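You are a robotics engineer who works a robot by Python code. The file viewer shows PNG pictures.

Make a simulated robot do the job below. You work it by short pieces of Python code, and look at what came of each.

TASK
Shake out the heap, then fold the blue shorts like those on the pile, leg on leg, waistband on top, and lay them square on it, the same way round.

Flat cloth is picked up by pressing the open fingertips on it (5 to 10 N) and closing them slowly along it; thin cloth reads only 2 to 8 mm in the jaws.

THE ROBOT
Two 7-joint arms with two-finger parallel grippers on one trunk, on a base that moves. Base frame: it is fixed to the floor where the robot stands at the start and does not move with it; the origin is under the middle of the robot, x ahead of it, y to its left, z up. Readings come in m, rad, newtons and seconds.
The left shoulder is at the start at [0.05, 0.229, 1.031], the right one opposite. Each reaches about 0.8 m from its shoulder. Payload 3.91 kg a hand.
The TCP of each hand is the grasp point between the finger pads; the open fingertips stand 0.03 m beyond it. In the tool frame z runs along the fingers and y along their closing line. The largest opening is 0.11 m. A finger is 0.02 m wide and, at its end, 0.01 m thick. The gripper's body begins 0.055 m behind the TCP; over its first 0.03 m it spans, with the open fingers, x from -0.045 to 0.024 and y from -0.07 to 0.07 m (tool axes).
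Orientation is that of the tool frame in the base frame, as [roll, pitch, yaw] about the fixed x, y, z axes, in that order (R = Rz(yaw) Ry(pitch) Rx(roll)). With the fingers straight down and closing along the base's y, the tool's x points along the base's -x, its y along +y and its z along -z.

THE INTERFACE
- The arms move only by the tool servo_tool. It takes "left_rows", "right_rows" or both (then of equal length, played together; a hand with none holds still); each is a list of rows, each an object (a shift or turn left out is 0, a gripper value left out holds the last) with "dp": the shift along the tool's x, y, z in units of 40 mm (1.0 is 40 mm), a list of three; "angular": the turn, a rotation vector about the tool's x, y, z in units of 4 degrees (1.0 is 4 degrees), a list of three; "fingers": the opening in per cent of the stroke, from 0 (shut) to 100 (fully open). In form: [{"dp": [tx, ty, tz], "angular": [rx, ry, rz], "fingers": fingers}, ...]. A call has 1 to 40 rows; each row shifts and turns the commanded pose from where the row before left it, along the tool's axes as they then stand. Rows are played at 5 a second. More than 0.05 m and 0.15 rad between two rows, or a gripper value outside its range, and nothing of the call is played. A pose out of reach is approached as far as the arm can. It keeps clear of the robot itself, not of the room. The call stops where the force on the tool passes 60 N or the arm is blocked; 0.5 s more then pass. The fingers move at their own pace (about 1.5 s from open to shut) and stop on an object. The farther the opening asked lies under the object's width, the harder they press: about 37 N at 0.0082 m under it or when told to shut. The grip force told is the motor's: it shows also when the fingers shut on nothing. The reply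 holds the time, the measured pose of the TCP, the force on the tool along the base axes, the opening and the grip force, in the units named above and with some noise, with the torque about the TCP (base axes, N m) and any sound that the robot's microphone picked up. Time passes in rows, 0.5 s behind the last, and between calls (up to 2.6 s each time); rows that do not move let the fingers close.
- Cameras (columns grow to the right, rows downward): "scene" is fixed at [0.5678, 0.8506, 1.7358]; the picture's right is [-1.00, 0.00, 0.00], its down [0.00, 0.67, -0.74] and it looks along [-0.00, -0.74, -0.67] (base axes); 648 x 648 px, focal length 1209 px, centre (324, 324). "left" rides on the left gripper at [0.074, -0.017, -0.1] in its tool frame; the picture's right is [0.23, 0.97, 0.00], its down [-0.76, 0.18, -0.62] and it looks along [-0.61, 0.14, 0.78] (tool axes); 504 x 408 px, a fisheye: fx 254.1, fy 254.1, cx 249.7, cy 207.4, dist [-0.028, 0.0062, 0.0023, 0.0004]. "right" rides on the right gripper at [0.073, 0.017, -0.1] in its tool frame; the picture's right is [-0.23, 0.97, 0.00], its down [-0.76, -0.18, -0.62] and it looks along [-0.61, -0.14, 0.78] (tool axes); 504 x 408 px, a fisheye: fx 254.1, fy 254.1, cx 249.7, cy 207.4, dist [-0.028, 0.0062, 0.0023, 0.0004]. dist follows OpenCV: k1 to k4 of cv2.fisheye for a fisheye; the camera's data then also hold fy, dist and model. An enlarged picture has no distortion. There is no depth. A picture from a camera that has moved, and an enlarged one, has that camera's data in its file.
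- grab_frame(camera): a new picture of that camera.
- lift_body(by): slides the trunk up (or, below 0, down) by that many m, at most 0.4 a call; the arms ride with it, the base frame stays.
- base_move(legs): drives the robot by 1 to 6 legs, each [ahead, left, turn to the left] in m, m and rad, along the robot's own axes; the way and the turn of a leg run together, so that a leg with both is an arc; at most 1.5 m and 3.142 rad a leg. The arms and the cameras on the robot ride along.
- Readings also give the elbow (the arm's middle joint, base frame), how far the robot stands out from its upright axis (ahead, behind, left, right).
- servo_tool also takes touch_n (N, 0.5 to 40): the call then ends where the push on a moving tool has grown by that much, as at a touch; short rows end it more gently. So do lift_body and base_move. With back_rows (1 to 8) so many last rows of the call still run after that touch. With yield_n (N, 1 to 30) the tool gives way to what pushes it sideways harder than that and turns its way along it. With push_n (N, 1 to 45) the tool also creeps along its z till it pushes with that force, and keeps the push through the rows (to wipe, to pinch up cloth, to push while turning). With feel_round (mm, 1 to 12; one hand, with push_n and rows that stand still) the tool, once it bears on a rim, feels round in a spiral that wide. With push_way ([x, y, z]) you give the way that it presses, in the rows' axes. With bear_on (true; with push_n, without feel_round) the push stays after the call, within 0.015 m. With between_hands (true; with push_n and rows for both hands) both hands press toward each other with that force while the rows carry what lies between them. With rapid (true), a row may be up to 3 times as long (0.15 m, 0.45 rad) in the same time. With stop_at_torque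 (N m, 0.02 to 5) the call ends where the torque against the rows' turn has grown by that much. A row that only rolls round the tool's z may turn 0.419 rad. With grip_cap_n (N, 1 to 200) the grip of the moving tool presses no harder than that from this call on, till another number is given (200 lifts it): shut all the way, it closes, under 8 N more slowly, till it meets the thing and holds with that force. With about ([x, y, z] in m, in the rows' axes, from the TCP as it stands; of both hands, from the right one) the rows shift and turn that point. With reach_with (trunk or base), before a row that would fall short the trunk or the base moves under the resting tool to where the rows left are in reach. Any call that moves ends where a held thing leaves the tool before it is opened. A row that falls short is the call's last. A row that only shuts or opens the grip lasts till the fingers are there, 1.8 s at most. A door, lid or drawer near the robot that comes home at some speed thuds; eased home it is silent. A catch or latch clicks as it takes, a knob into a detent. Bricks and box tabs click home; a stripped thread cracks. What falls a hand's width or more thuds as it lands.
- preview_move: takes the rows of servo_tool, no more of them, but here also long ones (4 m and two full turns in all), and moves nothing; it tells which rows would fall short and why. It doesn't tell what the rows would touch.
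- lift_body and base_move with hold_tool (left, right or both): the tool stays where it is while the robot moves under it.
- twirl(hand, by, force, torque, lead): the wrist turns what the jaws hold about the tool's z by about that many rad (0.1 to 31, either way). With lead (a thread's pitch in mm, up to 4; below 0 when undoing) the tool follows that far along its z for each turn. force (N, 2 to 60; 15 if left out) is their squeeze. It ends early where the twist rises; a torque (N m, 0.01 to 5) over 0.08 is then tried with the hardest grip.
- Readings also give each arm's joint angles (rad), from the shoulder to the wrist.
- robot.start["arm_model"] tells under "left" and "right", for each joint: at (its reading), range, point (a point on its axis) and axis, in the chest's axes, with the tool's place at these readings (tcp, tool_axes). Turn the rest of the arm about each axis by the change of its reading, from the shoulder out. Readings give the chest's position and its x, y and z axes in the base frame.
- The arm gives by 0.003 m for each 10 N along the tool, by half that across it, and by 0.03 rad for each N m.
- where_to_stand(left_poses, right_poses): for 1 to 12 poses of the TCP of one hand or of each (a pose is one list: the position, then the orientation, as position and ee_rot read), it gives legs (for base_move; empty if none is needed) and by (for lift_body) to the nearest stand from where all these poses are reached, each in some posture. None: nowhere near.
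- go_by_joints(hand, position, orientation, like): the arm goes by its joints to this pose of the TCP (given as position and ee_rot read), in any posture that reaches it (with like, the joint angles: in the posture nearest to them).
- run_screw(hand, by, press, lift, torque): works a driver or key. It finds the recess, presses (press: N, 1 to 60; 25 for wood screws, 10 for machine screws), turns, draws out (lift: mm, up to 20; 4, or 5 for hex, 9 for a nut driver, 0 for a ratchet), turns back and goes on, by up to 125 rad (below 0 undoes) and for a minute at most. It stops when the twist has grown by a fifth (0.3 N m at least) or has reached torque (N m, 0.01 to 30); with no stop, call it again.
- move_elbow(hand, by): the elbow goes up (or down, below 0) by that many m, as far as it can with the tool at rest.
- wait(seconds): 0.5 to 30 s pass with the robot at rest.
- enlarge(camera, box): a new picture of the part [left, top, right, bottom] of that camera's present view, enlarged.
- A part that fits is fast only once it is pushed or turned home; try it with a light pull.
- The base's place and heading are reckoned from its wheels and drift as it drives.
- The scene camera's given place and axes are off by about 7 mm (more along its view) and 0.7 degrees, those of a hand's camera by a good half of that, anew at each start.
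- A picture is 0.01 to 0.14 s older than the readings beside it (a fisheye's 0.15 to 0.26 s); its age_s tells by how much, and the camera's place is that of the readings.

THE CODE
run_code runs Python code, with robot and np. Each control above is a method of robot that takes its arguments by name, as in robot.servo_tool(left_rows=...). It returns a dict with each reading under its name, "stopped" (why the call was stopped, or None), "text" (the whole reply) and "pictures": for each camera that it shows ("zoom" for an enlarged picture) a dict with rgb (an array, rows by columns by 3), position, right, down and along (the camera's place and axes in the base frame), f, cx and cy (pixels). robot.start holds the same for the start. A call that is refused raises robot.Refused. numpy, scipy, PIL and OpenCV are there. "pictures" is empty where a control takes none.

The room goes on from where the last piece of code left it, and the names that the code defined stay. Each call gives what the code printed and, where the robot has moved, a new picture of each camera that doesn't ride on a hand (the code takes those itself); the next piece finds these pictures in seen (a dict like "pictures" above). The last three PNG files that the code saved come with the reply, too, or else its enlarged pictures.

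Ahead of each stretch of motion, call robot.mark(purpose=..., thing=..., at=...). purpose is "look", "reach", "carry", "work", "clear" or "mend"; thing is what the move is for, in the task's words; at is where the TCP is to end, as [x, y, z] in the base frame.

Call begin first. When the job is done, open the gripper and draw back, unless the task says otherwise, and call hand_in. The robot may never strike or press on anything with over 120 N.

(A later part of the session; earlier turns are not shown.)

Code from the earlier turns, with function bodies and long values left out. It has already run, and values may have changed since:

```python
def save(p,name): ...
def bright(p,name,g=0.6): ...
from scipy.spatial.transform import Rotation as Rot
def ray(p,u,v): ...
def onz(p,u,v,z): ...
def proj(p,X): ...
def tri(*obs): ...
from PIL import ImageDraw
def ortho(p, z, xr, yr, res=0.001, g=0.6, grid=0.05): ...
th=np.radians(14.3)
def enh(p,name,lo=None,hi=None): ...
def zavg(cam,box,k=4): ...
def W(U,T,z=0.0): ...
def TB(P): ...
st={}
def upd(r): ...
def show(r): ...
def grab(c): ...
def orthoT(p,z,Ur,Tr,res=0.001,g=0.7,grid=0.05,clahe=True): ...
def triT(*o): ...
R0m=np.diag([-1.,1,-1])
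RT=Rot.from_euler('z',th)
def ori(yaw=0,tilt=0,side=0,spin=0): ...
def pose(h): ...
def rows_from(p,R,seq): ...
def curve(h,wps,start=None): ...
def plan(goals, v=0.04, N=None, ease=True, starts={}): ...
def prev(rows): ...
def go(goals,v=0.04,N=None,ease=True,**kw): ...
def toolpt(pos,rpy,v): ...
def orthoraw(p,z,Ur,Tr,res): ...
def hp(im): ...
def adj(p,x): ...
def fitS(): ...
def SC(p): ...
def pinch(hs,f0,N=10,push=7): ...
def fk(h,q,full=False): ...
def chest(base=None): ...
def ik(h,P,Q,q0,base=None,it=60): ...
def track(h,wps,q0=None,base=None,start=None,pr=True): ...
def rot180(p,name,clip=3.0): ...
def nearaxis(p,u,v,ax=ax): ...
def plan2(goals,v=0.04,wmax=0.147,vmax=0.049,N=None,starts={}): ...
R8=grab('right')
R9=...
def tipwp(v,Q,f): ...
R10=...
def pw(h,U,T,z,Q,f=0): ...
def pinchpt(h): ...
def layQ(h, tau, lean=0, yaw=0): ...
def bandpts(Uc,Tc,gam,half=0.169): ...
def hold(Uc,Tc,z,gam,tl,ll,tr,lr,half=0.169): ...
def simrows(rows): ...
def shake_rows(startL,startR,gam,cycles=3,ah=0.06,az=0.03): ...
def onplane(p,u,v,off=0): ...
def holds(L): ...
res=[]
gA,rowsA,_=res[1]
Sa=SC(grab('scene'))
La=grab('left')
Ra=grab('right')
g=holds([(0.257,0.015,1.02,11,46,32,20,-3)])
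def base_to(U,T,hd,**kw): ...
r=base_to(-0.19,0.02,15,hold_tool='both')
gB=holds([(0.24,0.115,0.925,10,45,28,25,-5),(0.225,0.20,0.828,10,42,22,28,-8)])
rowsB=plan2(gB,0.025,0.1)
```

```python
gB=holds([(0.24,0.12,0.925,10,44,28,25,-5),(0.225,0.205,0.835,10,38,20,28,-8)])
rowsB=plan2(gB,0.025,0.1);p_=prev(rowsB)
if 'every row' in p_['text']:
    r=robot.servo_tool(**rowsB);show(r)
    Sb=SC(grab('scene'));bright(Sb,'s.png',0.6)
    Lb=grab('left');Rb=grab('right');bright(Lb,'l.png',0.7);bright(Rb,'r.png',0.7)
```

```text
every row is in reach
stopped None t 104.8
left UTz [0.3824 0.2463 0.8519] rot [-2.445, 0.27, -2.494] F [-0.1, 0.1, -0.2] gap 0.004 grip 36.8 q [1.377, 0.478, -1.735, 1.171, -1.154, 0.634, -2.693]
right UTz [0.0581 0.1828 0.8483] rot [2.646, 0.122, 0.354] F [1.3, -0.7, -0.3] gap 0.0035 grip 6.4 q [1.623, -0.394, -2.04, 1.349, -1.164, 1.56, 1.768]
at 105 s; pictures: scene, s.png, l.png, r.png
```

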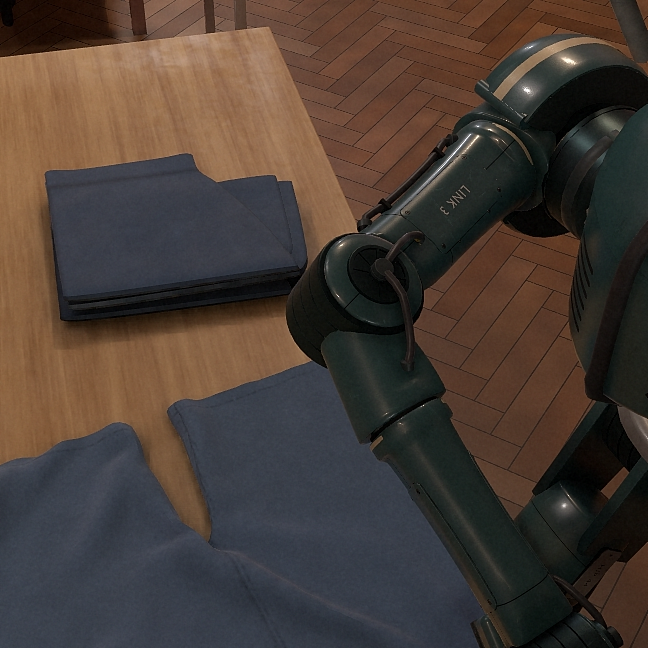

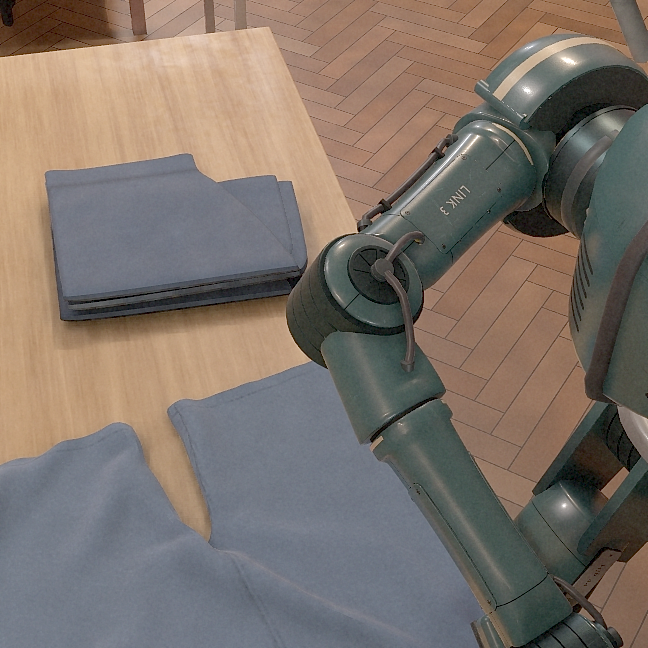

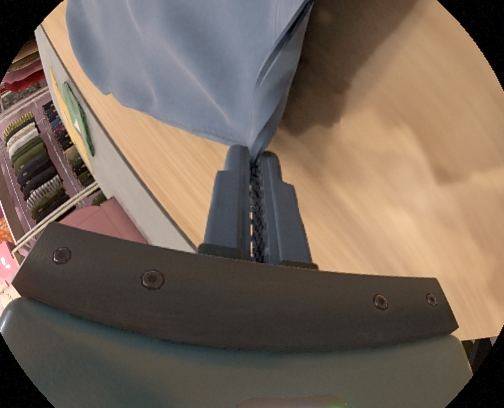

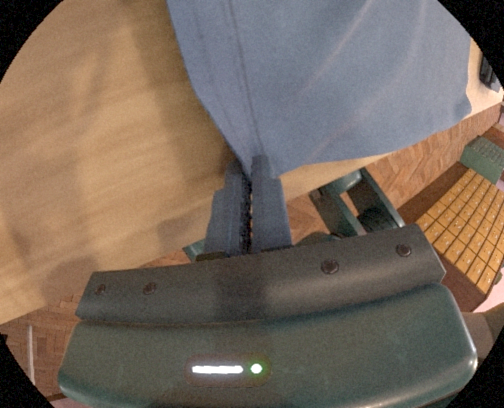

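```python
ZC=0.812
a=orthoT(Sb,ZC,(-0.08,0.68),(-0.45,0.35),res=0.0011);b_=orthoT(Rb,ZC,(-0.08,0.68),(-0.45,0.35),res=0.0011);c_=orthoT(Lb,ZC,(-0.08,0.68),(-0.45,0.35),res=0.0011)
a.save('o1.png');b_.save('o2.png');c_.save('o3.png')
```

```text
at 105 s; pictures: o1.png, o2.png, o3.png
```

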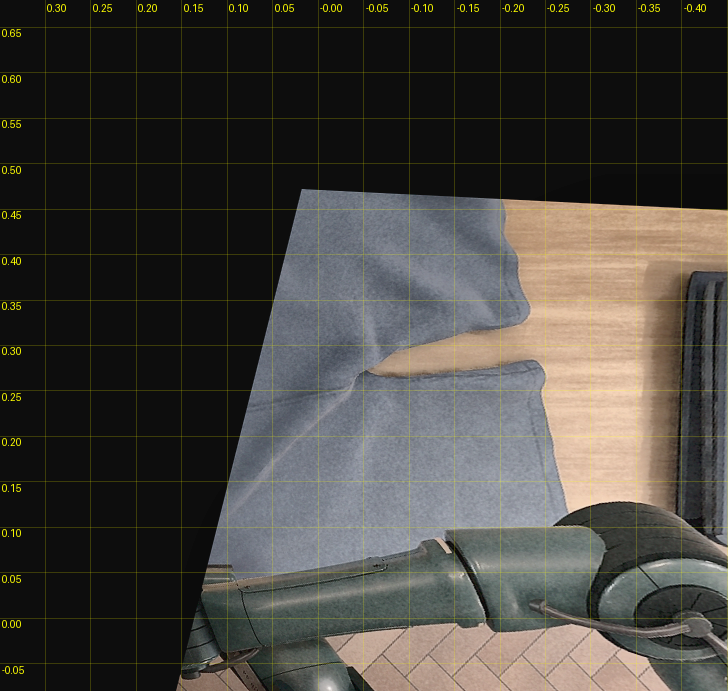

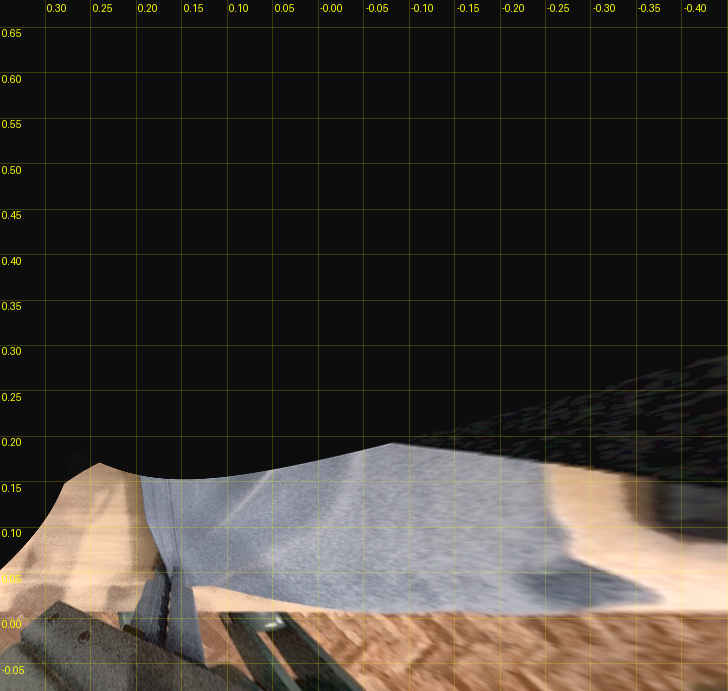

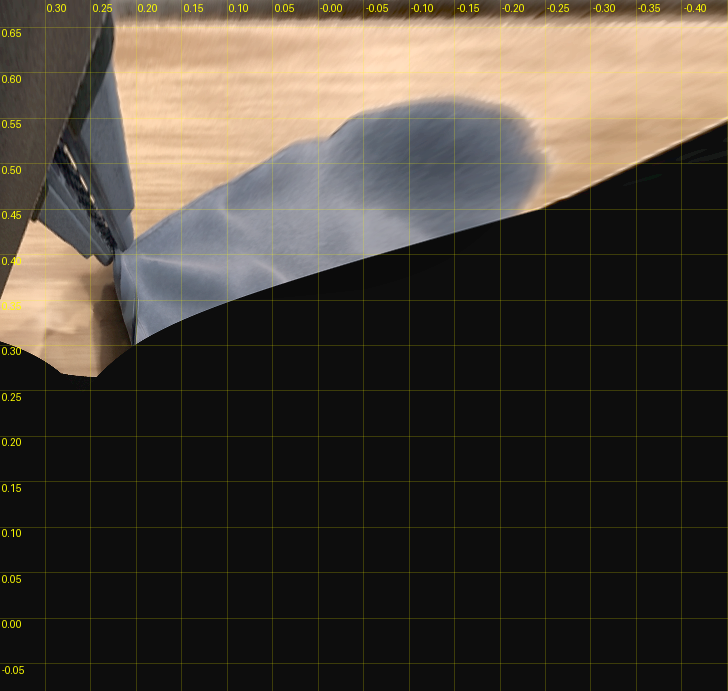

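```python
(pl,Ql),(pr_,Qr)=pose('left'),pose('right')
def back(p,Q,d): return p-Q.apply([0,0,d])
rel={'left_rows':rows_from(pl,Ql,[(pl,Ql,20),(back(pl,Ql,0.003),Ql,25)]),'right_rows':rows_from(pr_,Qr,[(pr_,Qr,20),(back(pr_,Qr,0.003),Qr,25)])}
sl=(back(pl,Ql,0.003),Ql);sr=(back(pr_,Qr,0.003),Qr)
g={'left':[(back(pl,Ql,0.045),Ql,30),(W(0.36,0.26,0.97),ori(25,10),40),(W(0.33,0.23,1.03),ori(55,0),45)],
   'right':[(back(pr_,Qr,0.04)+[0,0,0.005],Qr,30),(W(0.12,0.12,1.0),ori(10,0,-10,175),45),(W(0.24,0.0,1.10),ori(10,0,0,170),45)]}
track('left',g['left']);track('right',g['right'])
rows=plan2(g,0.04,0.12,starts={'left':sl,'right':sr});rows={k:rel[k]+rows[k] for k in rows};print(len(rows['left_rows']));p_=prev(rows)
if 'every row' in p_['text']:
    robot.mark(purpose='clear',thing='blue shorts (let go of the waistband)',at=W(0.33,0.23,1.03).tolist())
    r=robot.servo_tool(**rows);show(r)
    Sc1=SC(grab('scene'));Lc=grab('left');Rc=grab('right');bright(Lc,'l.png',0.7);bright(Rc,'r.png',0.7)
    orthoT(Rc,ZC,(-0.08,0.68),(-0.45,0.35),res=0.0011).save('o2.png')
```

```text
left [0.36 0.27 0.89] q [ 1.44  0.6  -1.74  1.31 -1.17  0.67 -2.64] err 0.000 elbow [0.01 0.48 1.1 ]
left [0.36 0.26 0.97] q [ 1.85  0.23 -2.02  1.16 -1.31  1.25 -2.12] err 0.000 elbow [0.07 0.38 1.22]
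left [0.33 0.23 1.03] q [ 1.94  0.19 -1.97  1.12 -1.1   1.46 -1.63] err 0.000 elbow [0.07 0.37 1.24]
right [0.06 0.2  0.89] q [ 1.55 -0.38 -1.84  1.29 -1.28  1.77  1.79] err 0.000 elbow [0.16 0.02 1.13]
right [0.12 0.12 1.  ] q [ 1.81  0.14 -1.64  1.87 -1.31  1.64  1.9 ] err 0.000 elbow [ 0.22 -0.13  1.21]
right [ 0.24 -0.    1.1 ] q [ 2.    0.66 -1.61  1.85 -1.18  1.69  1.47] err 0.000 elbow [ 0.19 -0.29  1.25]
17
every row is in reach
stopped None t 109.4
left UTz [0.3301 0.229  1.0299] rot [3.14, 0.002, -1.93] F [0.2, 0.4, 0.1] gap 0.0499 grip 0.0 q [1.944, 0.187, -1.976, 1.114, -1.096, 1.457, -1.63]
right UTz [2.4130e-01 4.0000e-04 1.0988e+00] rot [-3.142, 0.003, 0.253] F [0.1, 0.0, 0.0] gap 0.0495 grip 0.0 q [1.965, 0.663, -1.574, 1.843, -1.201, 1.714, 1.473]
at 109 s; pictures: scene, l.png, r.png, o2.png
```

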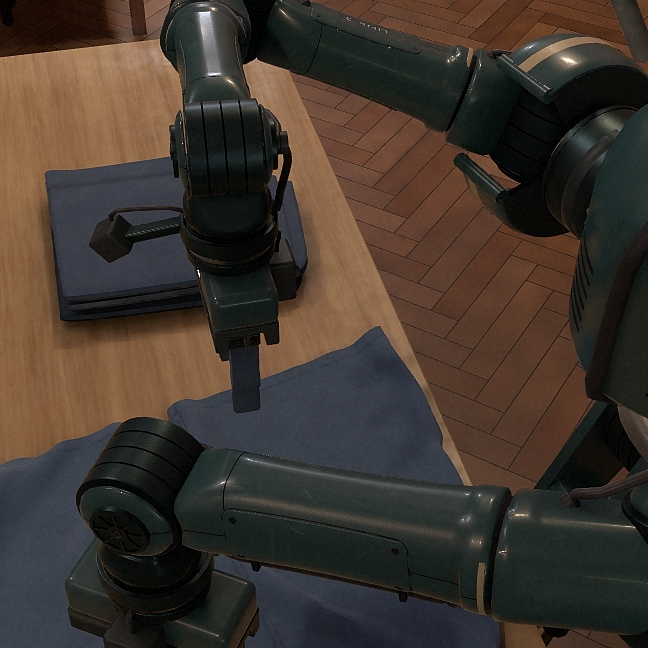

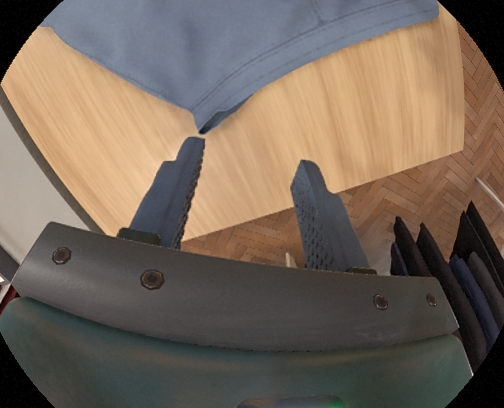

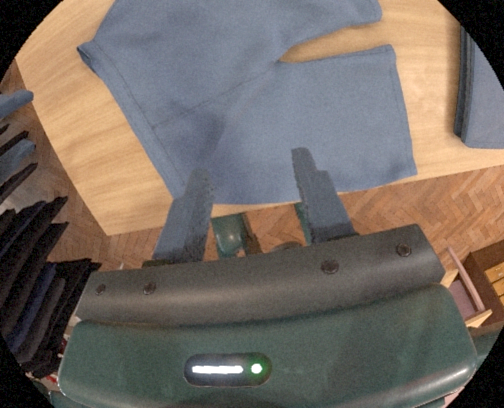

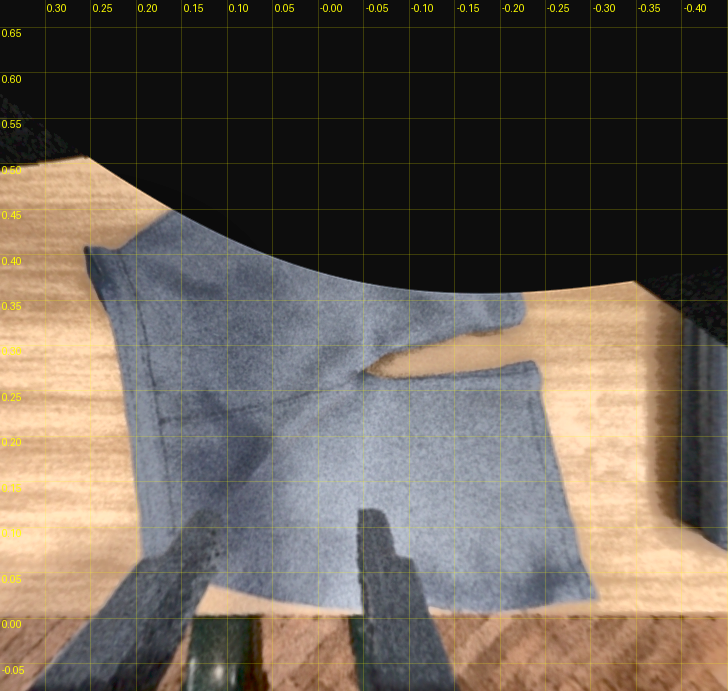

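```python
orthoT(Lc,ZC,(-0.08,0.68),(-0.45,0.35),res=0.0011).save('o1.png')
zl=zavg('left',[150,60,290,160],3);enh(zl,'z1.png')
for nm,p,uv in[('far waist',Lc,(201,134)),('far waist band base',Lc,(192,111)),('near waist',Lc,(438,17)),('far side',Lc,(50,27)),('near hem',Sc1,(379,326)),('near hem',Rc,(417,174)),('near in',Rc,(391,44)),('near in',Sb,(172,402)),('far in',Sb,(128,424)),('crotch',Sb,(211,543)),('crotch',Rc,(278,61)),('far waist',Rc,(77,48))]:
    print(nm,TB(onz(p,*uv,ZC)).round(3))
```

```text
far waist [0.409 0.253 0.812]
far waist band base [0.405 0.218 0.812]
near waist [0.031 0.18  0.812]
far side [ 0.536 -0.013  0.812]
near hem [ 0.026 -0.312  0.812]
near hem [ 0.021 -0.308  0.812]
near in [ 0.284 -0.238  0.812]
near in [ 0.277 -0.248  0.812]
far in [ 0.327 -0.227  0.812]
crotch [ 0.27  -0.05   0.812]
crotch [ 0.271 -0.05   0.812]
far waist [0.407 0.256 0.812]
at 109 s; pictures: o1.png, z1.png
```

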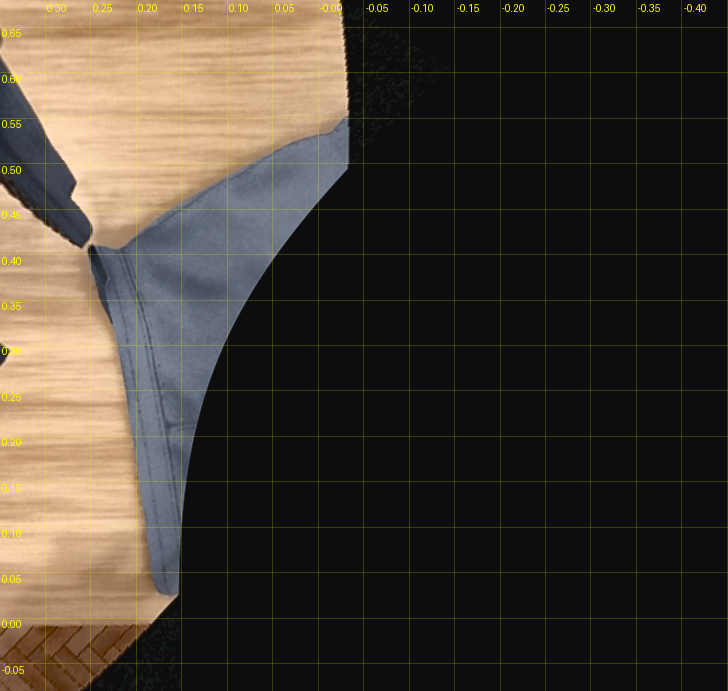

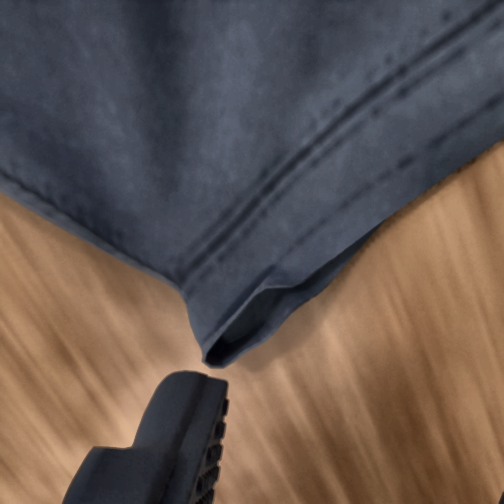

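```python
GAM=12.5
def topQ(twist,lean=0,tilt=0):
    # twist about the vertical, then fingers lean toward +b and tilt toward +e (the legs' way)
    return RT*Rot.from_euler('z',GAM,degrees=True)*Rot.from_euler('x',-tilt,degrees=True)*Rot.from_euler('y',-lean,degrees=True)*Rot.from_euler('z',twist,degrees=True)*Rot.from_matrix(R0m)
g={'left':[(W(0.37,0.235,0.94),topQ(90,5),40)],'right':[(W(0.50,-0.15,1.0),topQ(90,10),40)]}
qL=track('left',g['left']);qR=track('right',g['right'])
rows=plan2(g,0.04,0.14);print(len(rows['left_rows']));p_=prev(rows)
for base in[(-0.14,0.0,20,1.05),(-0.15,0.0,18,1.06)]:
    for h,q,P,Q in[('left',qL,W(0.39,0.235,0.84),topQ(90,0)),('right',qR,W(0.565,-0.15,0.84),topQ(90,0)),('right',qR,W(0.565,-0.15,0.84),topQ(90,10))]:
        q_,e,el=ik(h,P,Q,q,base,it=150);print(base,h,q_.round(2),round(e,3),el.round(2))
base=(-0.30,-0.02,15,1.06)
for h,q,P,Q in[('left',qL,W(0.05,0.165,0.84),topQ(90,35)),('right',qR,W(0.04,-0.29,0.84),topQ(90,35)),('right',qR-[0,0,0,0,0,0,3.1],W(0.04,-0.29,0.84),topQ(270,35))]:
    q_,e,el=ik(h,P,Q,q,base,it=150);print(base,h,q_.round(2),round(e,3),el.round(2))
```

```text
left [0.37 0.23 0.94] q [ 1.81  0.1  -2.12  0.98 -1.12  1.22 -0.86] err 0.000 elbow [0.09 0.35 1.2 ]
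right [ 0.5  -0.15  1.  ] q [ 1.75  0.71 -1.76  1.03 -1.48  1.42  1.93] err 0.000 elbow [ 0.21 -0.3   1.18]
12
every row is in reach
(-0.14, 0.0, 20, 1.05) left [ 1.78  0.05 -2.1   0.94 -1.08  1.29 -0.94] 0.0 [0.12 0.34 1.1 ]
(-0.14, 0.0, 20, 1.05) right [ 1.62  0.63 -1.79  0.75 -1.41  1.47  1.81] 0.0 [ 0.29 -0.27  1.06]
(-0.14, 0.0, 20, 1.05) right [ 1.64  0.78 -1.79  1.04 -1.51  1.28  1.96] 0.0 [ 0.28 -0.31  1.06]
(-0.15, 0.0, 18, 1.06) left [ 1.76  0.08 -2.11  0.92 -1.09  1.28 -0.94] 0.0 [0.12 0.33 1.11]
(-0.15, 0.0, 18, 1.06) right [ 1.57  0.48 -1.78  0.52 -1.39  1.47  1.7 ] 0.0 [ 0.28 -0.23  1.06]
(-0.15, 0.0, 18, 1.06) right [ 1.6   0.67 -1.78  0.9  -1.49  1.27  1.9 ] 0.0 [ 0.27 -0.29  1.06]
(-0.3, -0.02, 15, 1.06) left [ 2.02  0.38 -2.26  2.35 -2.26  1.17  0.56] 0.0 [-0.08  0.38  1.18]
(-0.3, -0.02, 15, 1.06) right [ 1.53  2.22 -1.95  2.49 -2.37  0.92  2.35] 0.139 [-0.29 -0.52  1.06]
(-0.3, -0.02, 15, 1.06) right [ 1.53  2.22 -1.95  2.49 -2.37  0.92 -0.79] 0.139 [-0.29 -0.52  1.06]
at 109 s; pictures: scene
```

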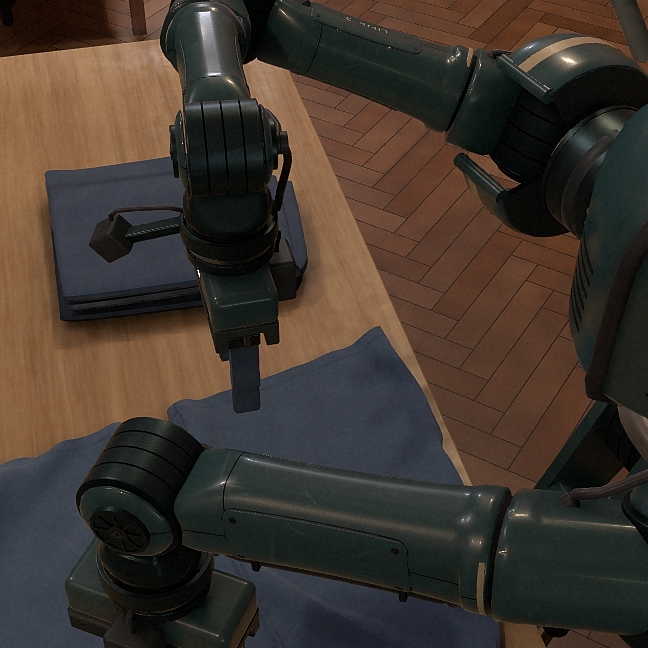

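```python
robot.mark(purpose='reach',thing='far leg of the blue shorts (waist corner and hem corner)',at=W(0.56,-0.16,0.84).tolist())
r=robot.servo_tool(**rows);show(r)
Ld=grab('left');Rd=grab('right');bright(Rd,'r.png',0.7)
orthoT(Rd,ZC,(0.2,0.68),(-0.3,0.3),res=0.0007).save('o2.png')
orthoT(Ld,ZC,(0.28,0.5),(0.12,0.32),res=0.0004,grid=0.02).save('o1.png')
```

```text
stopped None t 112.3
left UTz [0.3699 0.2345 0.9398] rot [-3.049, -0.002, -1.108] F [0.0, 0.3, 0.3] gap 0.044 grip 0.0 q [1.817, 0.099, -2.135, 0.993, -1.114, 1.21, -0.862]
right UTz [ 0.4999 -0.1498  1.0002] rot [-2.965, 0.004, -1.099] F [0.1, -0.3, -0.2] gap 0.0436 grip 0.0 q [1.745, 0.717, -1.744, 1.03, -1.487, 1.422, 1.929]
at 112 s; pictures: scene, r.png, o2.png, o1.png
```

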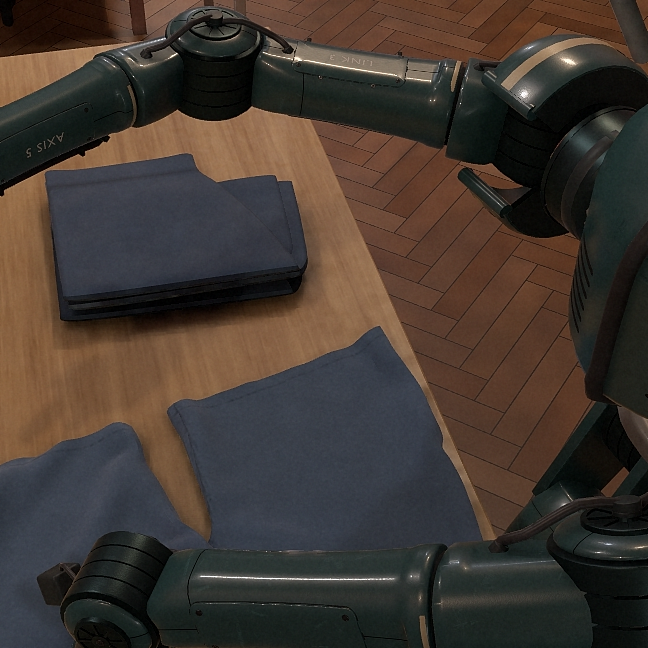

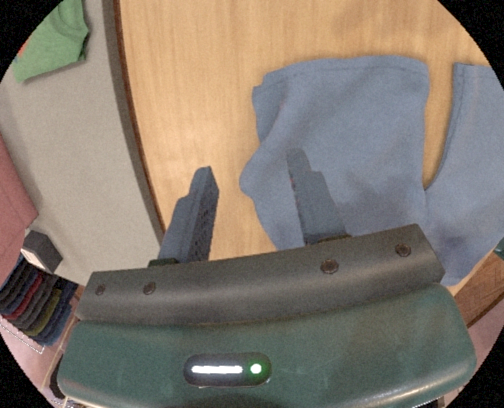

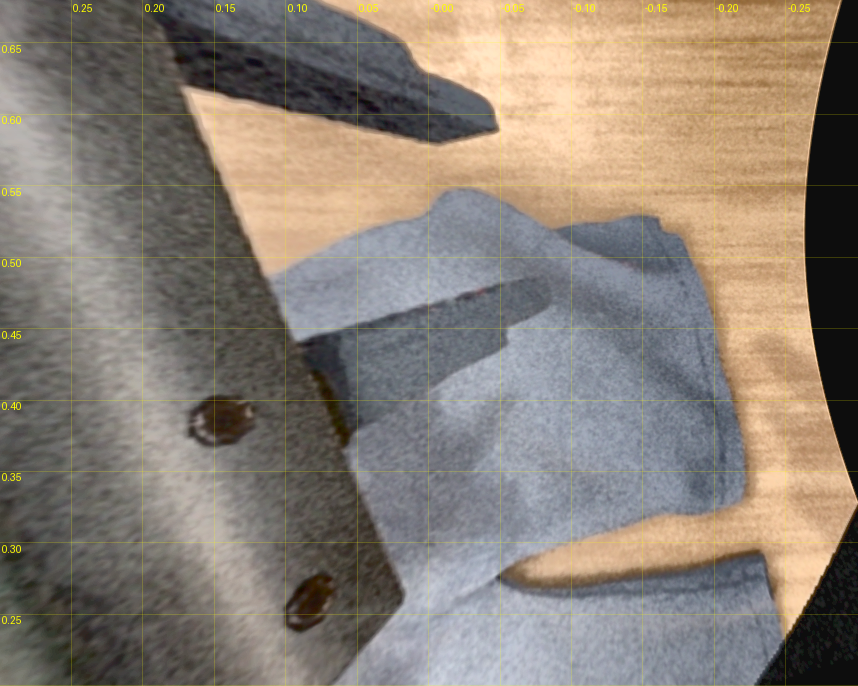

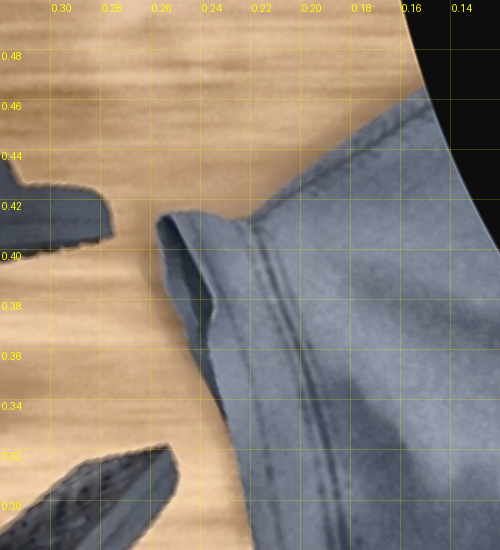

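```python
zd=zavg('right',[230,45,330,145],8);enh(zd,'z1.png')
zd2=zavg('right',[220,40,470,220],6);enh(zd2,'z2.png')
zs=SC(zavg('scene',[0,400,200,600],3));enh(zs,'z3.png')
```

```text
at 112 s; pictures: z1.png, z2.png, z3.png
```

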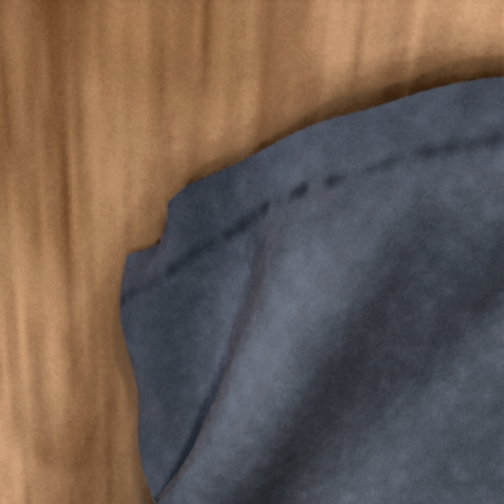

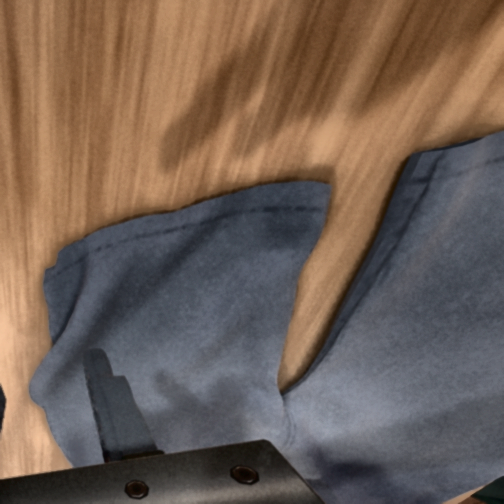

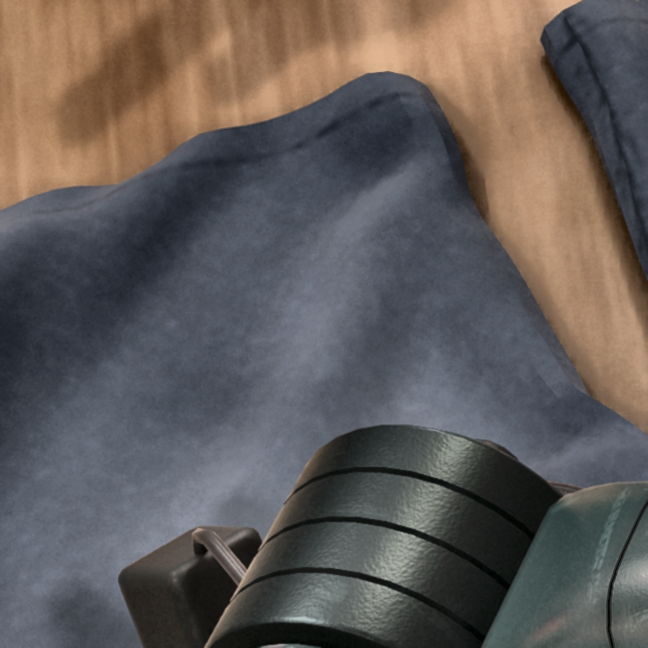

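```python
for nm,p,uv in[('plate',Sa,(583,345)),('plate',Sa,(600,400))]:
    print(nm,[TB(onz(p,*uv,z)).round(3).tolist() for z in(0.75,0.8,0.85)])
print('plate front',triT((R9,186,157),(R8,168,166)),triT((R9,128,212),(R8,107,218)))
print(triT((R10,150,215),(R9,128,212)))
for zz in(0.812,0.82):
  print([TB(onz(zd,u,v,zz)).round(3).tolist() for u,v in[(127,252),(168,203),(120,300),(138,400),(263,210),(500,78)]])
print([TB(onz(Ld,*proj(Ld,W(u,v,0.812)),0.82)).round(3).tolist() for u,v in[(0.414,0.256),(0.413,0.22)]])
zl2=zavg('left',[150,60,330,200],2)
c=proj(zl2,W(0.414,0.256,0.812));print(c);enh(zl2,'z1.png')
print(triT((zl,203,360),(Ld,*proj(Ld,W(0.413,0.257,0.812)))))
```

```text
plate [[-0.225, -0.286, 0.75], [-0.196, -0.237, 0.8], [-0.167, -0.188, 0.85]]
plate [[-0.207, -0.194, 0.75], [-0.179, -0.15, 0.8], [-0.151, -0.106, 0.85]]
plate front (array([-0.0756, -0.0837,  0.9748]), array([0.0119, 0.0119])) (array([-0.1643, -0.2532,  0.9327]), array([0.0032, 0.0032]))
(array([-0.4521, -0.2062,  0.7586]), array([0.0037, 0.0037]))
[[0.527, -0.161, 0.812], [0.516, -0.173, 0.812], [0.529, -0.148, 0.812], [0.524, -0.119, 0.812], [0.491, -0.172, 0.812], [0.437, -0.201, 0.812]]
[[0.526, -0.163, 0.82], [0.515, -0.175, 0.82], [0.528, -0.15, 0.82], [0.523, -0.122, 0.82], [0.49, -0.174, 0.82], [0.438, -0.202, 0.82]]
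[[0.413, 0.253, 0.82], [0.412, 0.218, 0.82]]
[183.37608655 256.94951562]
(array([0.4109, 0.2507, 0.8194]), array([0.0034, 0.0034]))
at 112 s; pictures: z1.png
```

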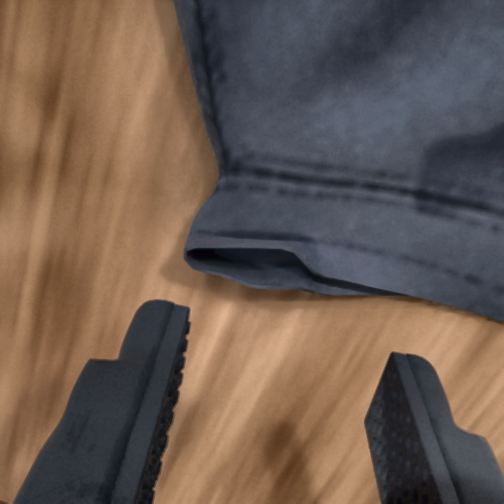

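```python
def P6(P,Q): return [*map(float,P),*map(float,Q.as_euler('xyz'))]
PLp=W(0.392,0.2305,0.838);QLp=topQ(90+2,0)
PRp=W(0.511,-0.152,0.838);QRp=topQ(90-5,-2)
w=robot.where_to_stand(left_poses=[P6(PLp,QLp)],right_poses=[P6(PRp,QRp)]);print(w['text'])
g={'left':[(PLp,QLp,42)],'right':[(PRp,QRp,45)]}
prev(plan2(g,0.04,0.14))
x,y,h=st['robot x, y, heading'];U0,T0,_=TB([x,y,0]);hd0=np.degrees(h-th)
for base in[(U0,T0,hd0,1.14),(U0,T0,hd0,1.07),(U0+0.02,T0,hd0,1.14),(U0+0.02,T0,hd0+4,1.14)]:
    for h_,P,Q in[('left',PLp,QLp),('right',PRp,QRp)]:
        q_,e,el=ik(h_,P,Q,st[h_+'_joint angles'],base,it=150);print(np.round(base,3),h_,q_.round(2),round(e,3))
```

```text
legs: None
by: None
every row is in reach
[-0.187  0.018 15.494  1.14 ] left [ 1.5  -0.12 -2.14  0.45 -1.08  1.27 -1.07] 0.0
[-0.187  0.018 15.494  1.14 ] right [ 1.42  0.38 -1.77  0.36 -1.38  1.38  1.69] 0.0
[-0.187  0.018 15.494  1.07 ] left [ 1.66 -0.06 -2.12  0.6  -1.05  1.34 -1.01] 0.0
[-0.187  0.018 15.494  1.07 ] right [ 1.55  0.47 -1.77  0.55 -1.4   1.48  1.78] 0.0
[-0.167  0.018 15.494  1.14 ] left [ 1.58 -0.01 -2.17  0.73 -1.1   1.19 -0.94] 0.0
[-0.167  0.018 15.494  1.14 ] right [ 1.45  0.53 -1.79  0.69 -1.41  1.35  1.86] 0.0
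[-1.6700e-01  1.8000e-02  1.9494e+01  1.1400e+00] left [ 1.52 -0.15 -2.14  0.52 -1.1   1.25 -1.04] 0.0
[-1.6700e-01  1.8000e-02  1.9494e+01  1.1400e+00] right [ 1.46  0.69 -1.8   0.84 -1.42  1.33  1.92] 0.0
at 112 s; pictures: scene
```

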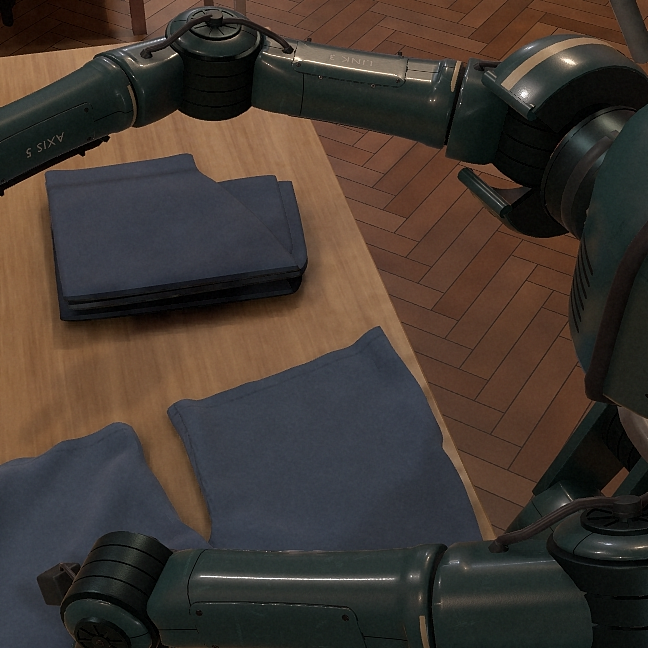

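```python
QLp=topQ(92,0);QRp=topQ(92,-1)
g={'left':[(W(0.396,0.233,0.862),QLp,39)],'right':[(W(0.509,-0.156,0.866),QRp,42)]}
rows=plan2(g,0.035,0.1);p_=prev(rows)
if 'every row' in p_['text']:
    r=robot.servo_tool(**rows);show(r)
def foot(I,h,z,Ur,Tr,res,col=(255,0,0,255),pq=None,gap=None):
    p,Q=pq or pose(h);gp=(gap or st[h+'_finger_gap'])/2;d=ImageDraw.Draw(I,'RGBA')
    for s in(-1,1):
        pts=[TB(p+Q.apply([x,s*y,0.03])) for x,y in[(-.01,gp),(.01,gp),(.01,gp+.01),(-.01,gp+.01),(-.01,gp)]]
        d.line([((Tr[1]-q[1])/res,(Ur[1]-q[0])/res) for q in pts],fill=col,width=1)
    return I
def view(h,z,name,half=0.07,res=0.0003,box=(140,60,360,260),k=3):
    p,Q=pose(h);c=TB(p+Q.apply([0,0,0.03]));Ur=(c[0]-half,c[0]+half);Tr=(c[1]-half,c[1]+half)
    P=zavg(h,list(box),k)
    foot(orthoT(P,z,Ur,Tr,res=res,grid=0.02),h,z,Ur,Tr,res).save(name);return P
Le=view('left',0.816,'o1.png');Re=view('right',0.816,'o2.png');enh(Re,'z1.png')
```

```text
every row is in reach
stopped None t 113.9
left UTz [0.3955 0.2338 0.8622] rot [3.14, -0.002, -1.065] F [0.2, 0.1, 0.6] gap 0.044 grip 0.0 q [1.529, -0.127, -2.115, 0.414, -1.082, 1.325, -1.094]
right UTz [ 0.5083 -0.1569  0.8653] rot [3.124, 0.005, -1.074] F [0.3, -0.2, -0.1] gap 0.0466 grip 0.0 q [1.471, 0.476, -1.744, 0.536, -1.421, 1.401, 1.644]
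at 114 s; pictures: scene, o1.png, o2.png, z1.png
```

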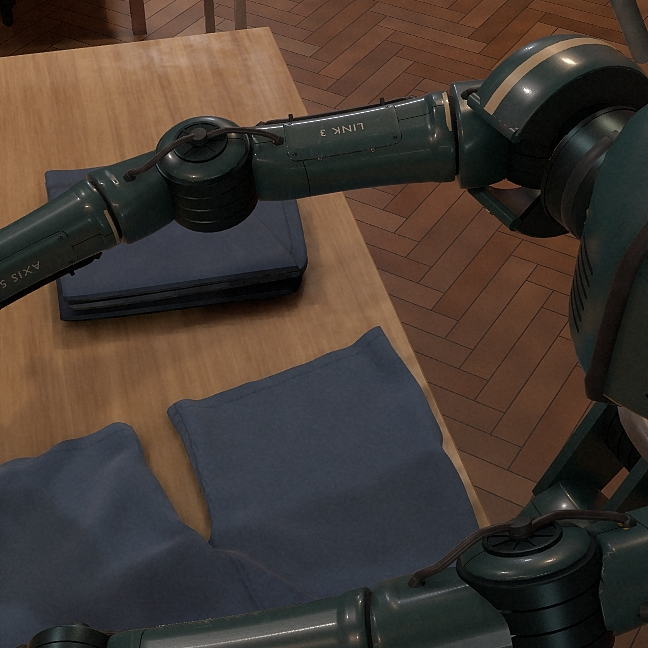

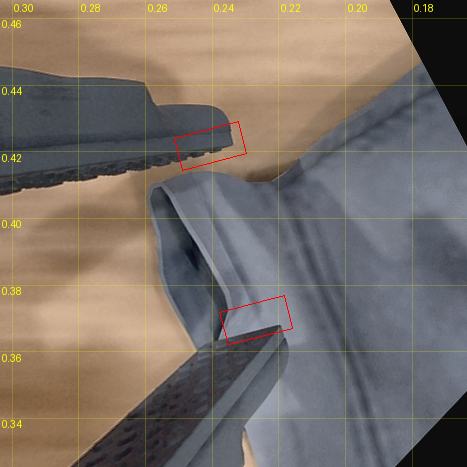

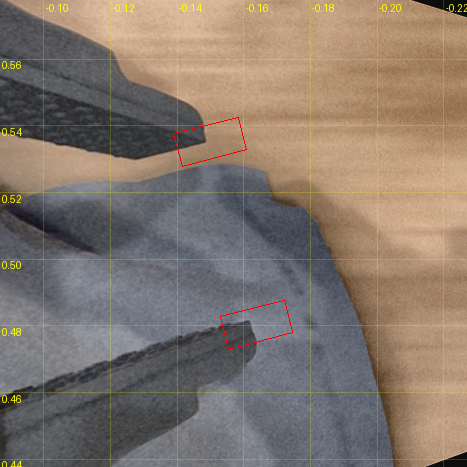

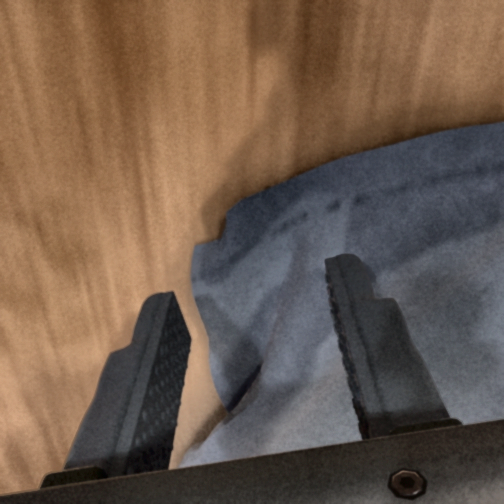

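```python
g={'left':[(W(0.3955,0.229,0.845),QLp,39)],'right':[(W(0.508,-0.156,0.845),QRp,42)]}
r=robot.servo_tool(**plan(g,N=3,ease=False));show(r)
def pinch2(f0,N=10,push=7,pre=4):
    rows={h+'_rows':[{'fingers':float(f)}]*pre+[{'fingers':float(x)} for x in np.linspace(f,0,N+1)[1:]]+[{'fingers':0.0}]*2 for h,f in f0.items()}
    r=robot.servo_tool(**rows,push_n=push);show(r)
    if r.get('stopped'): print(r['text'])
    return r
r=pinch2({'left':39,'right':42},push=6)
enh(zavg('left',[170,80,330,240],2),'z1.png');enh(zavg('right',[170,80,330,240],4),'z2.png')
```

```text
stopped None t 115.0
left UTz [0.3952 0.2289 0.8449] rot [3.142, 0.005, -1.07] F [0.1, 0.3, 0.2] gap 0.044 grip 0.0 q [1.484, -0.162, -2.122, 0.353, -1.093, 1.312, -1.114]
right UTz [ 0.5087 -0.1553  0.8462] rot [3.126, -0.005, -1.065] F [0.3, -0.3, 0.2] gap 0.0466 grip 0.1 q [1.436, 0.449, -1.745, 0.49, -1.426, 1.372, 1.623]
stopped None t 124.7
left UTz [0.395  0.2283 0.8371] rot [3.14, 0.005, -1.07] F [-0.1, 0.1, 5.4] gap 0.0062 grip 5.8 q [1.447, -0.197, -2.119, 0.269, -1.096, 1.323, -1.152]
right UTz [ 0.509  -0.1551  0.8375] rot [3.131, -0.007, -1.072] F [-0.1, 0.6, 7.3] gap 0.0044 grip 37.1 q [1.417, 0.431, -1.742, 0.457, -1.426, 1.354, 1.613]
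at 125 s; pictures: scene, z1.png, z2.png
```

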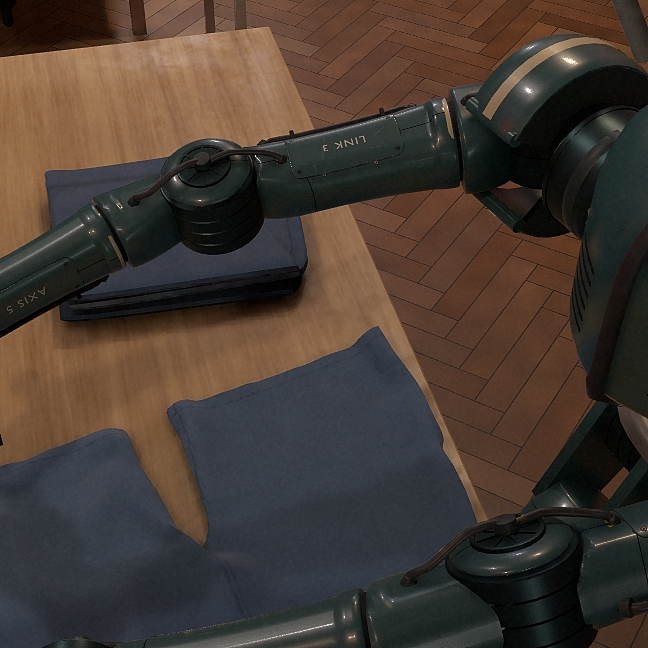

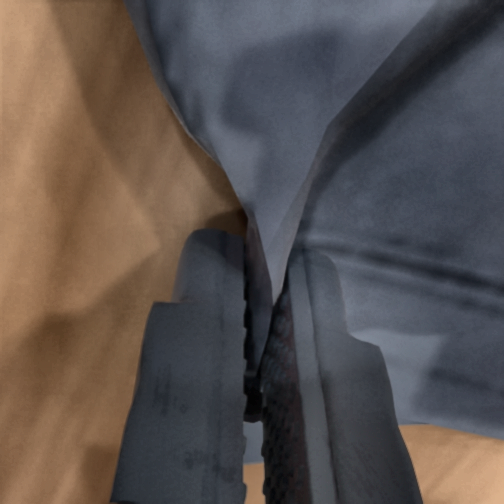

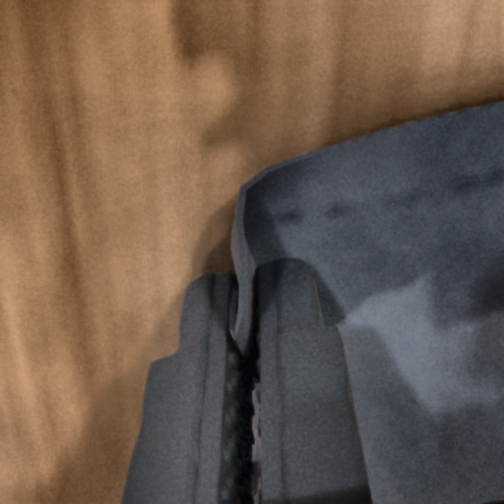

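```python
def tipw(U,T,z,Q,f=0): return (W(U,T,z)-Q.apply([0,0,0.03]),Q,f)
def tip(h):
    p,Q=pose(h);return TB(p+Q.apply([0,0,0.03]))
bv=np.array([np.cos(np.radians(GAM)),np.sin(np.radians(GAM))]);ev=np.array([np.sin(np.radians(GAM)),-np.cos(np.radians(GAM))])
print(tip('left'),tip('right'))
TL=np.array([0.067,0.171]);TR=np.array([0.073,-0.274])
AL=TL+0.15*bv;AR=TR+0.245*bv
print(AL,AR,np.linalg.norm(TL-TR))
g1={'left':[tipw(*(AL+0.145*bv+0.002*ev),0.855,topQ(92,2)),tipw(*(AL+0.075*bv),0.915,topQ(91,12))],
    'right':[tipw(0.488,-0.168,0.885,topQ(92,2)),tipw(*(AR+0.08*bv-0.012*ev),0.995,topQ(91,12))]}
qL=track('left',g1['left']);qR=track('right',g1['right'])
rows1=plan2(g1,0.028,0.1);o=simrows(rows1);print(np.linalg.norm(o['left']-o['right'],axis=1).round(3));p_=prev(rows1)
base=(U0-0.155*bv[0],T0-0.155*bv[1],hd0,1.14)
for h_,q,w in[('left',qL,tipw(*TL,0.83,topQ(90,35))),('right',qR,tipw(*TR,0.83,topQ(90,30,-10)))]:
    q_,e,el=ik(h_,w[0],w[1],q,base,it=200);print(h_,q_.round(2),round(e,3),el.round(2))
```

```text
[0.39489587 0.22847323 0.80710041] [ 0.50874584 -0.15538626  0.80750242]
[0.2134444  0.20346594] [ 0.31219252 -0.22097229] 0.4450404475999907
left [0.35 0.23 0.88] q [ 1.72  0.1  -2.14  0.99 -1.14  1.18 -0.82] err 0.000 elbow [0.09 0.35 1.17]
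left [0.28 0.22 0.94] q [ 2.02  0.28 -2.21  1.63 -1.32  0.99 -0.4 ] err 0.000 elbow [0.05 0.39 1.26]
right [ 0.49 -0.17  0.91] q [ 1.59  0.69 -1.76  0.93 -1.47  1.41  1.82] err 0.000 elbow [ 0.21 -0.3   1.14]
right [ 0.38 -0.19  1.02] q [ 1.86  1.14 -1.72  1.71 -1.56  1.49  2.18] err 0.000 elbow [ 0.13 -0.41  1.18]
[0.403 0.41  0.417 0.423 0.429 0.432 0.434 0.435 0.434 0.433 0.433]
every row is in reach
left [ 1.77  0.35 -2.25  2.13 -2.41  1.15  0.49] 0.0 [-0.09  0.38  1.19]
right [ 1.53  1.86 -2.08  2.4  -2.28  0.71  2.46] 0.0 [-0.22 -0.53  1.13]
at 125 s; pictures: scene
```

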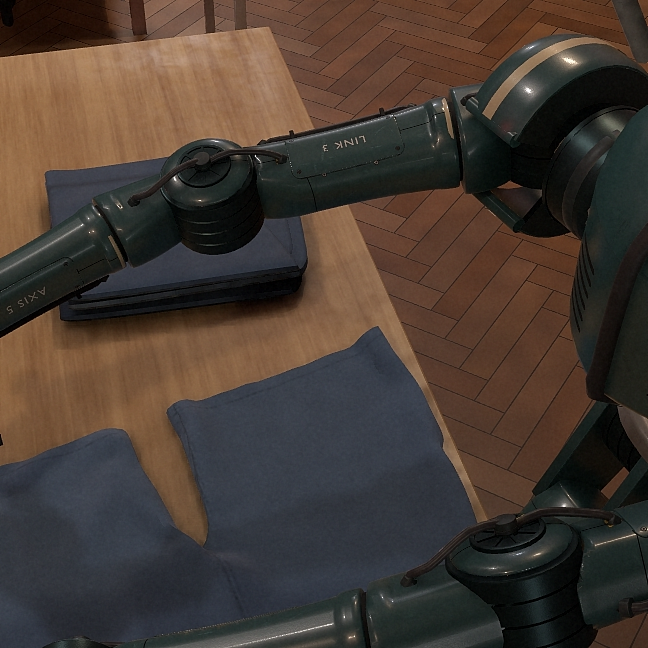

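```python
robot.mark(purpose='work',thing='blue shorts (fold leg on leg)',at=W(TR[0],TR[1],0.85).tolist())
r=robot.servo_tool(**rows1);show(r)
Sf=SC(grab('scene'));Lf=grab('left');Rf=grab('right');bright(Lf,'l.png',0.7);bright(Rf,'r.png',0.7)
```

```text
stopped None t 127.5
left UTz [0.2804 0.2175 0.9417] rot [-2.929, -0.016, -1.086] F [2.6, -3.5, 0.5] gap 0.0059 grip 4.6 q [2.023, 0.281, -2.217, 1.641, -1.33, 0.972, -0.394]
right UTz [ 0.3814 -0.1934  1.0211] rot [-2.941, 0.0, -1.082] F [-2.5, 4.3, -1.6] gap 0.0044 grip 36.4 q [1.824, 1.138, -1.686, 1.712, -1.564, 1.504, 2.173]
at 128 s; pictures: scene, l.png, r.png
```

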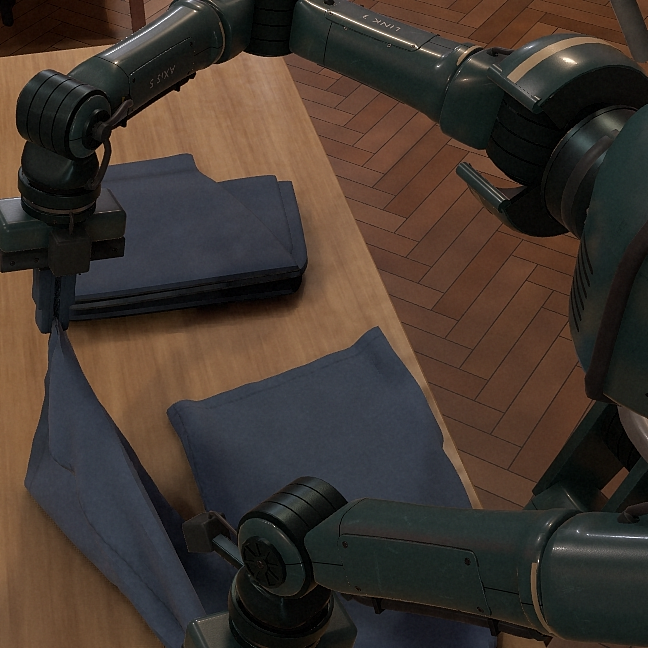

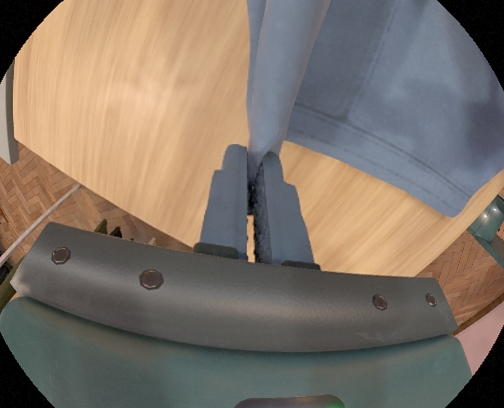

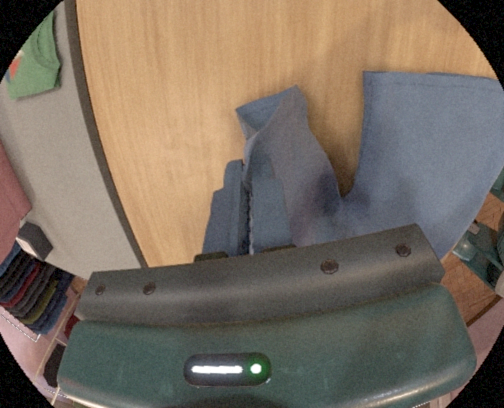

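```python
g={'left':[tipw(*(AL+0.068*bv+0.003*ev),0.92,topQ(91,14))],'right':[tipw(*(AR+0.062*bv-0.021*ev),0.998,topQ(91,14))]}
r=robot.servo_tool(**plan(g,N=2,ease=False));show(r)
print(np.linalg.norm(tip('left')-tip('right')))
x,y,h=st['robot x, y, heading'];U0,T0,_=TB([x,y,0]);hd0=np.degrees(h-th)
r=base_to(U0-0.145*bv[0],T0-0.145*bv[1],hd0)
print(tip('left'),tip('right'))
Sf=SC(grab('scene'));Lf=grab('left');Rf=grab('right');bright(Lf,'l.png',0.7);bright(Rf,'r.png',0.7)
```

```text
stopped None t 128.7
left UTz [0.2739 0.215  0.9477] rot [-2.901, 0.003, -1.087] F [0.7, -0.5, -0.1] gap 0.0057 grip 4.2 q [2.056, 0.276, -2.227, 1.688, -1.363, 0.969, -0.339]
right UTz [ 0.3624 -0.1901  1.027 ] rot [-2.899, -0.004, -1.082] F [-0.2, 0.7, -0.4] gap 0.0044 grip 37.0 q [1.838, 1.19, -1.672, 1.826, -1.59, 1.501, 2.238]
0.4223377707310685
stopped None t 130.6
left UTz [0.1323 0.1826 0.9478] rot [-2.901, 0.005, -1.087] F [0.6, -0.1, 0.2] gap 0.0057 grip 4.1 q [2.056, 0.276, -2.225, 1.686, -1.363, 0.97, -0.34]
right UTz [ 0.2208 -0.222   1.0269] rot [-2.901, -0.004, -1.082] F [-0.4, 0.7, -0.9] gap 0.0044 grip 37.0 q [1.838, 1.189, -1.672, 1.826, -1.59, 1.501, 2.238]
base [-0.327 -0.011  0.   ] 15.8
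[0.13926189 0.18439414 0.91866446] [ 0.22772521 -0.22039869  0.99776433]
at 131 s; pictures: scene, l.png, r.png
```

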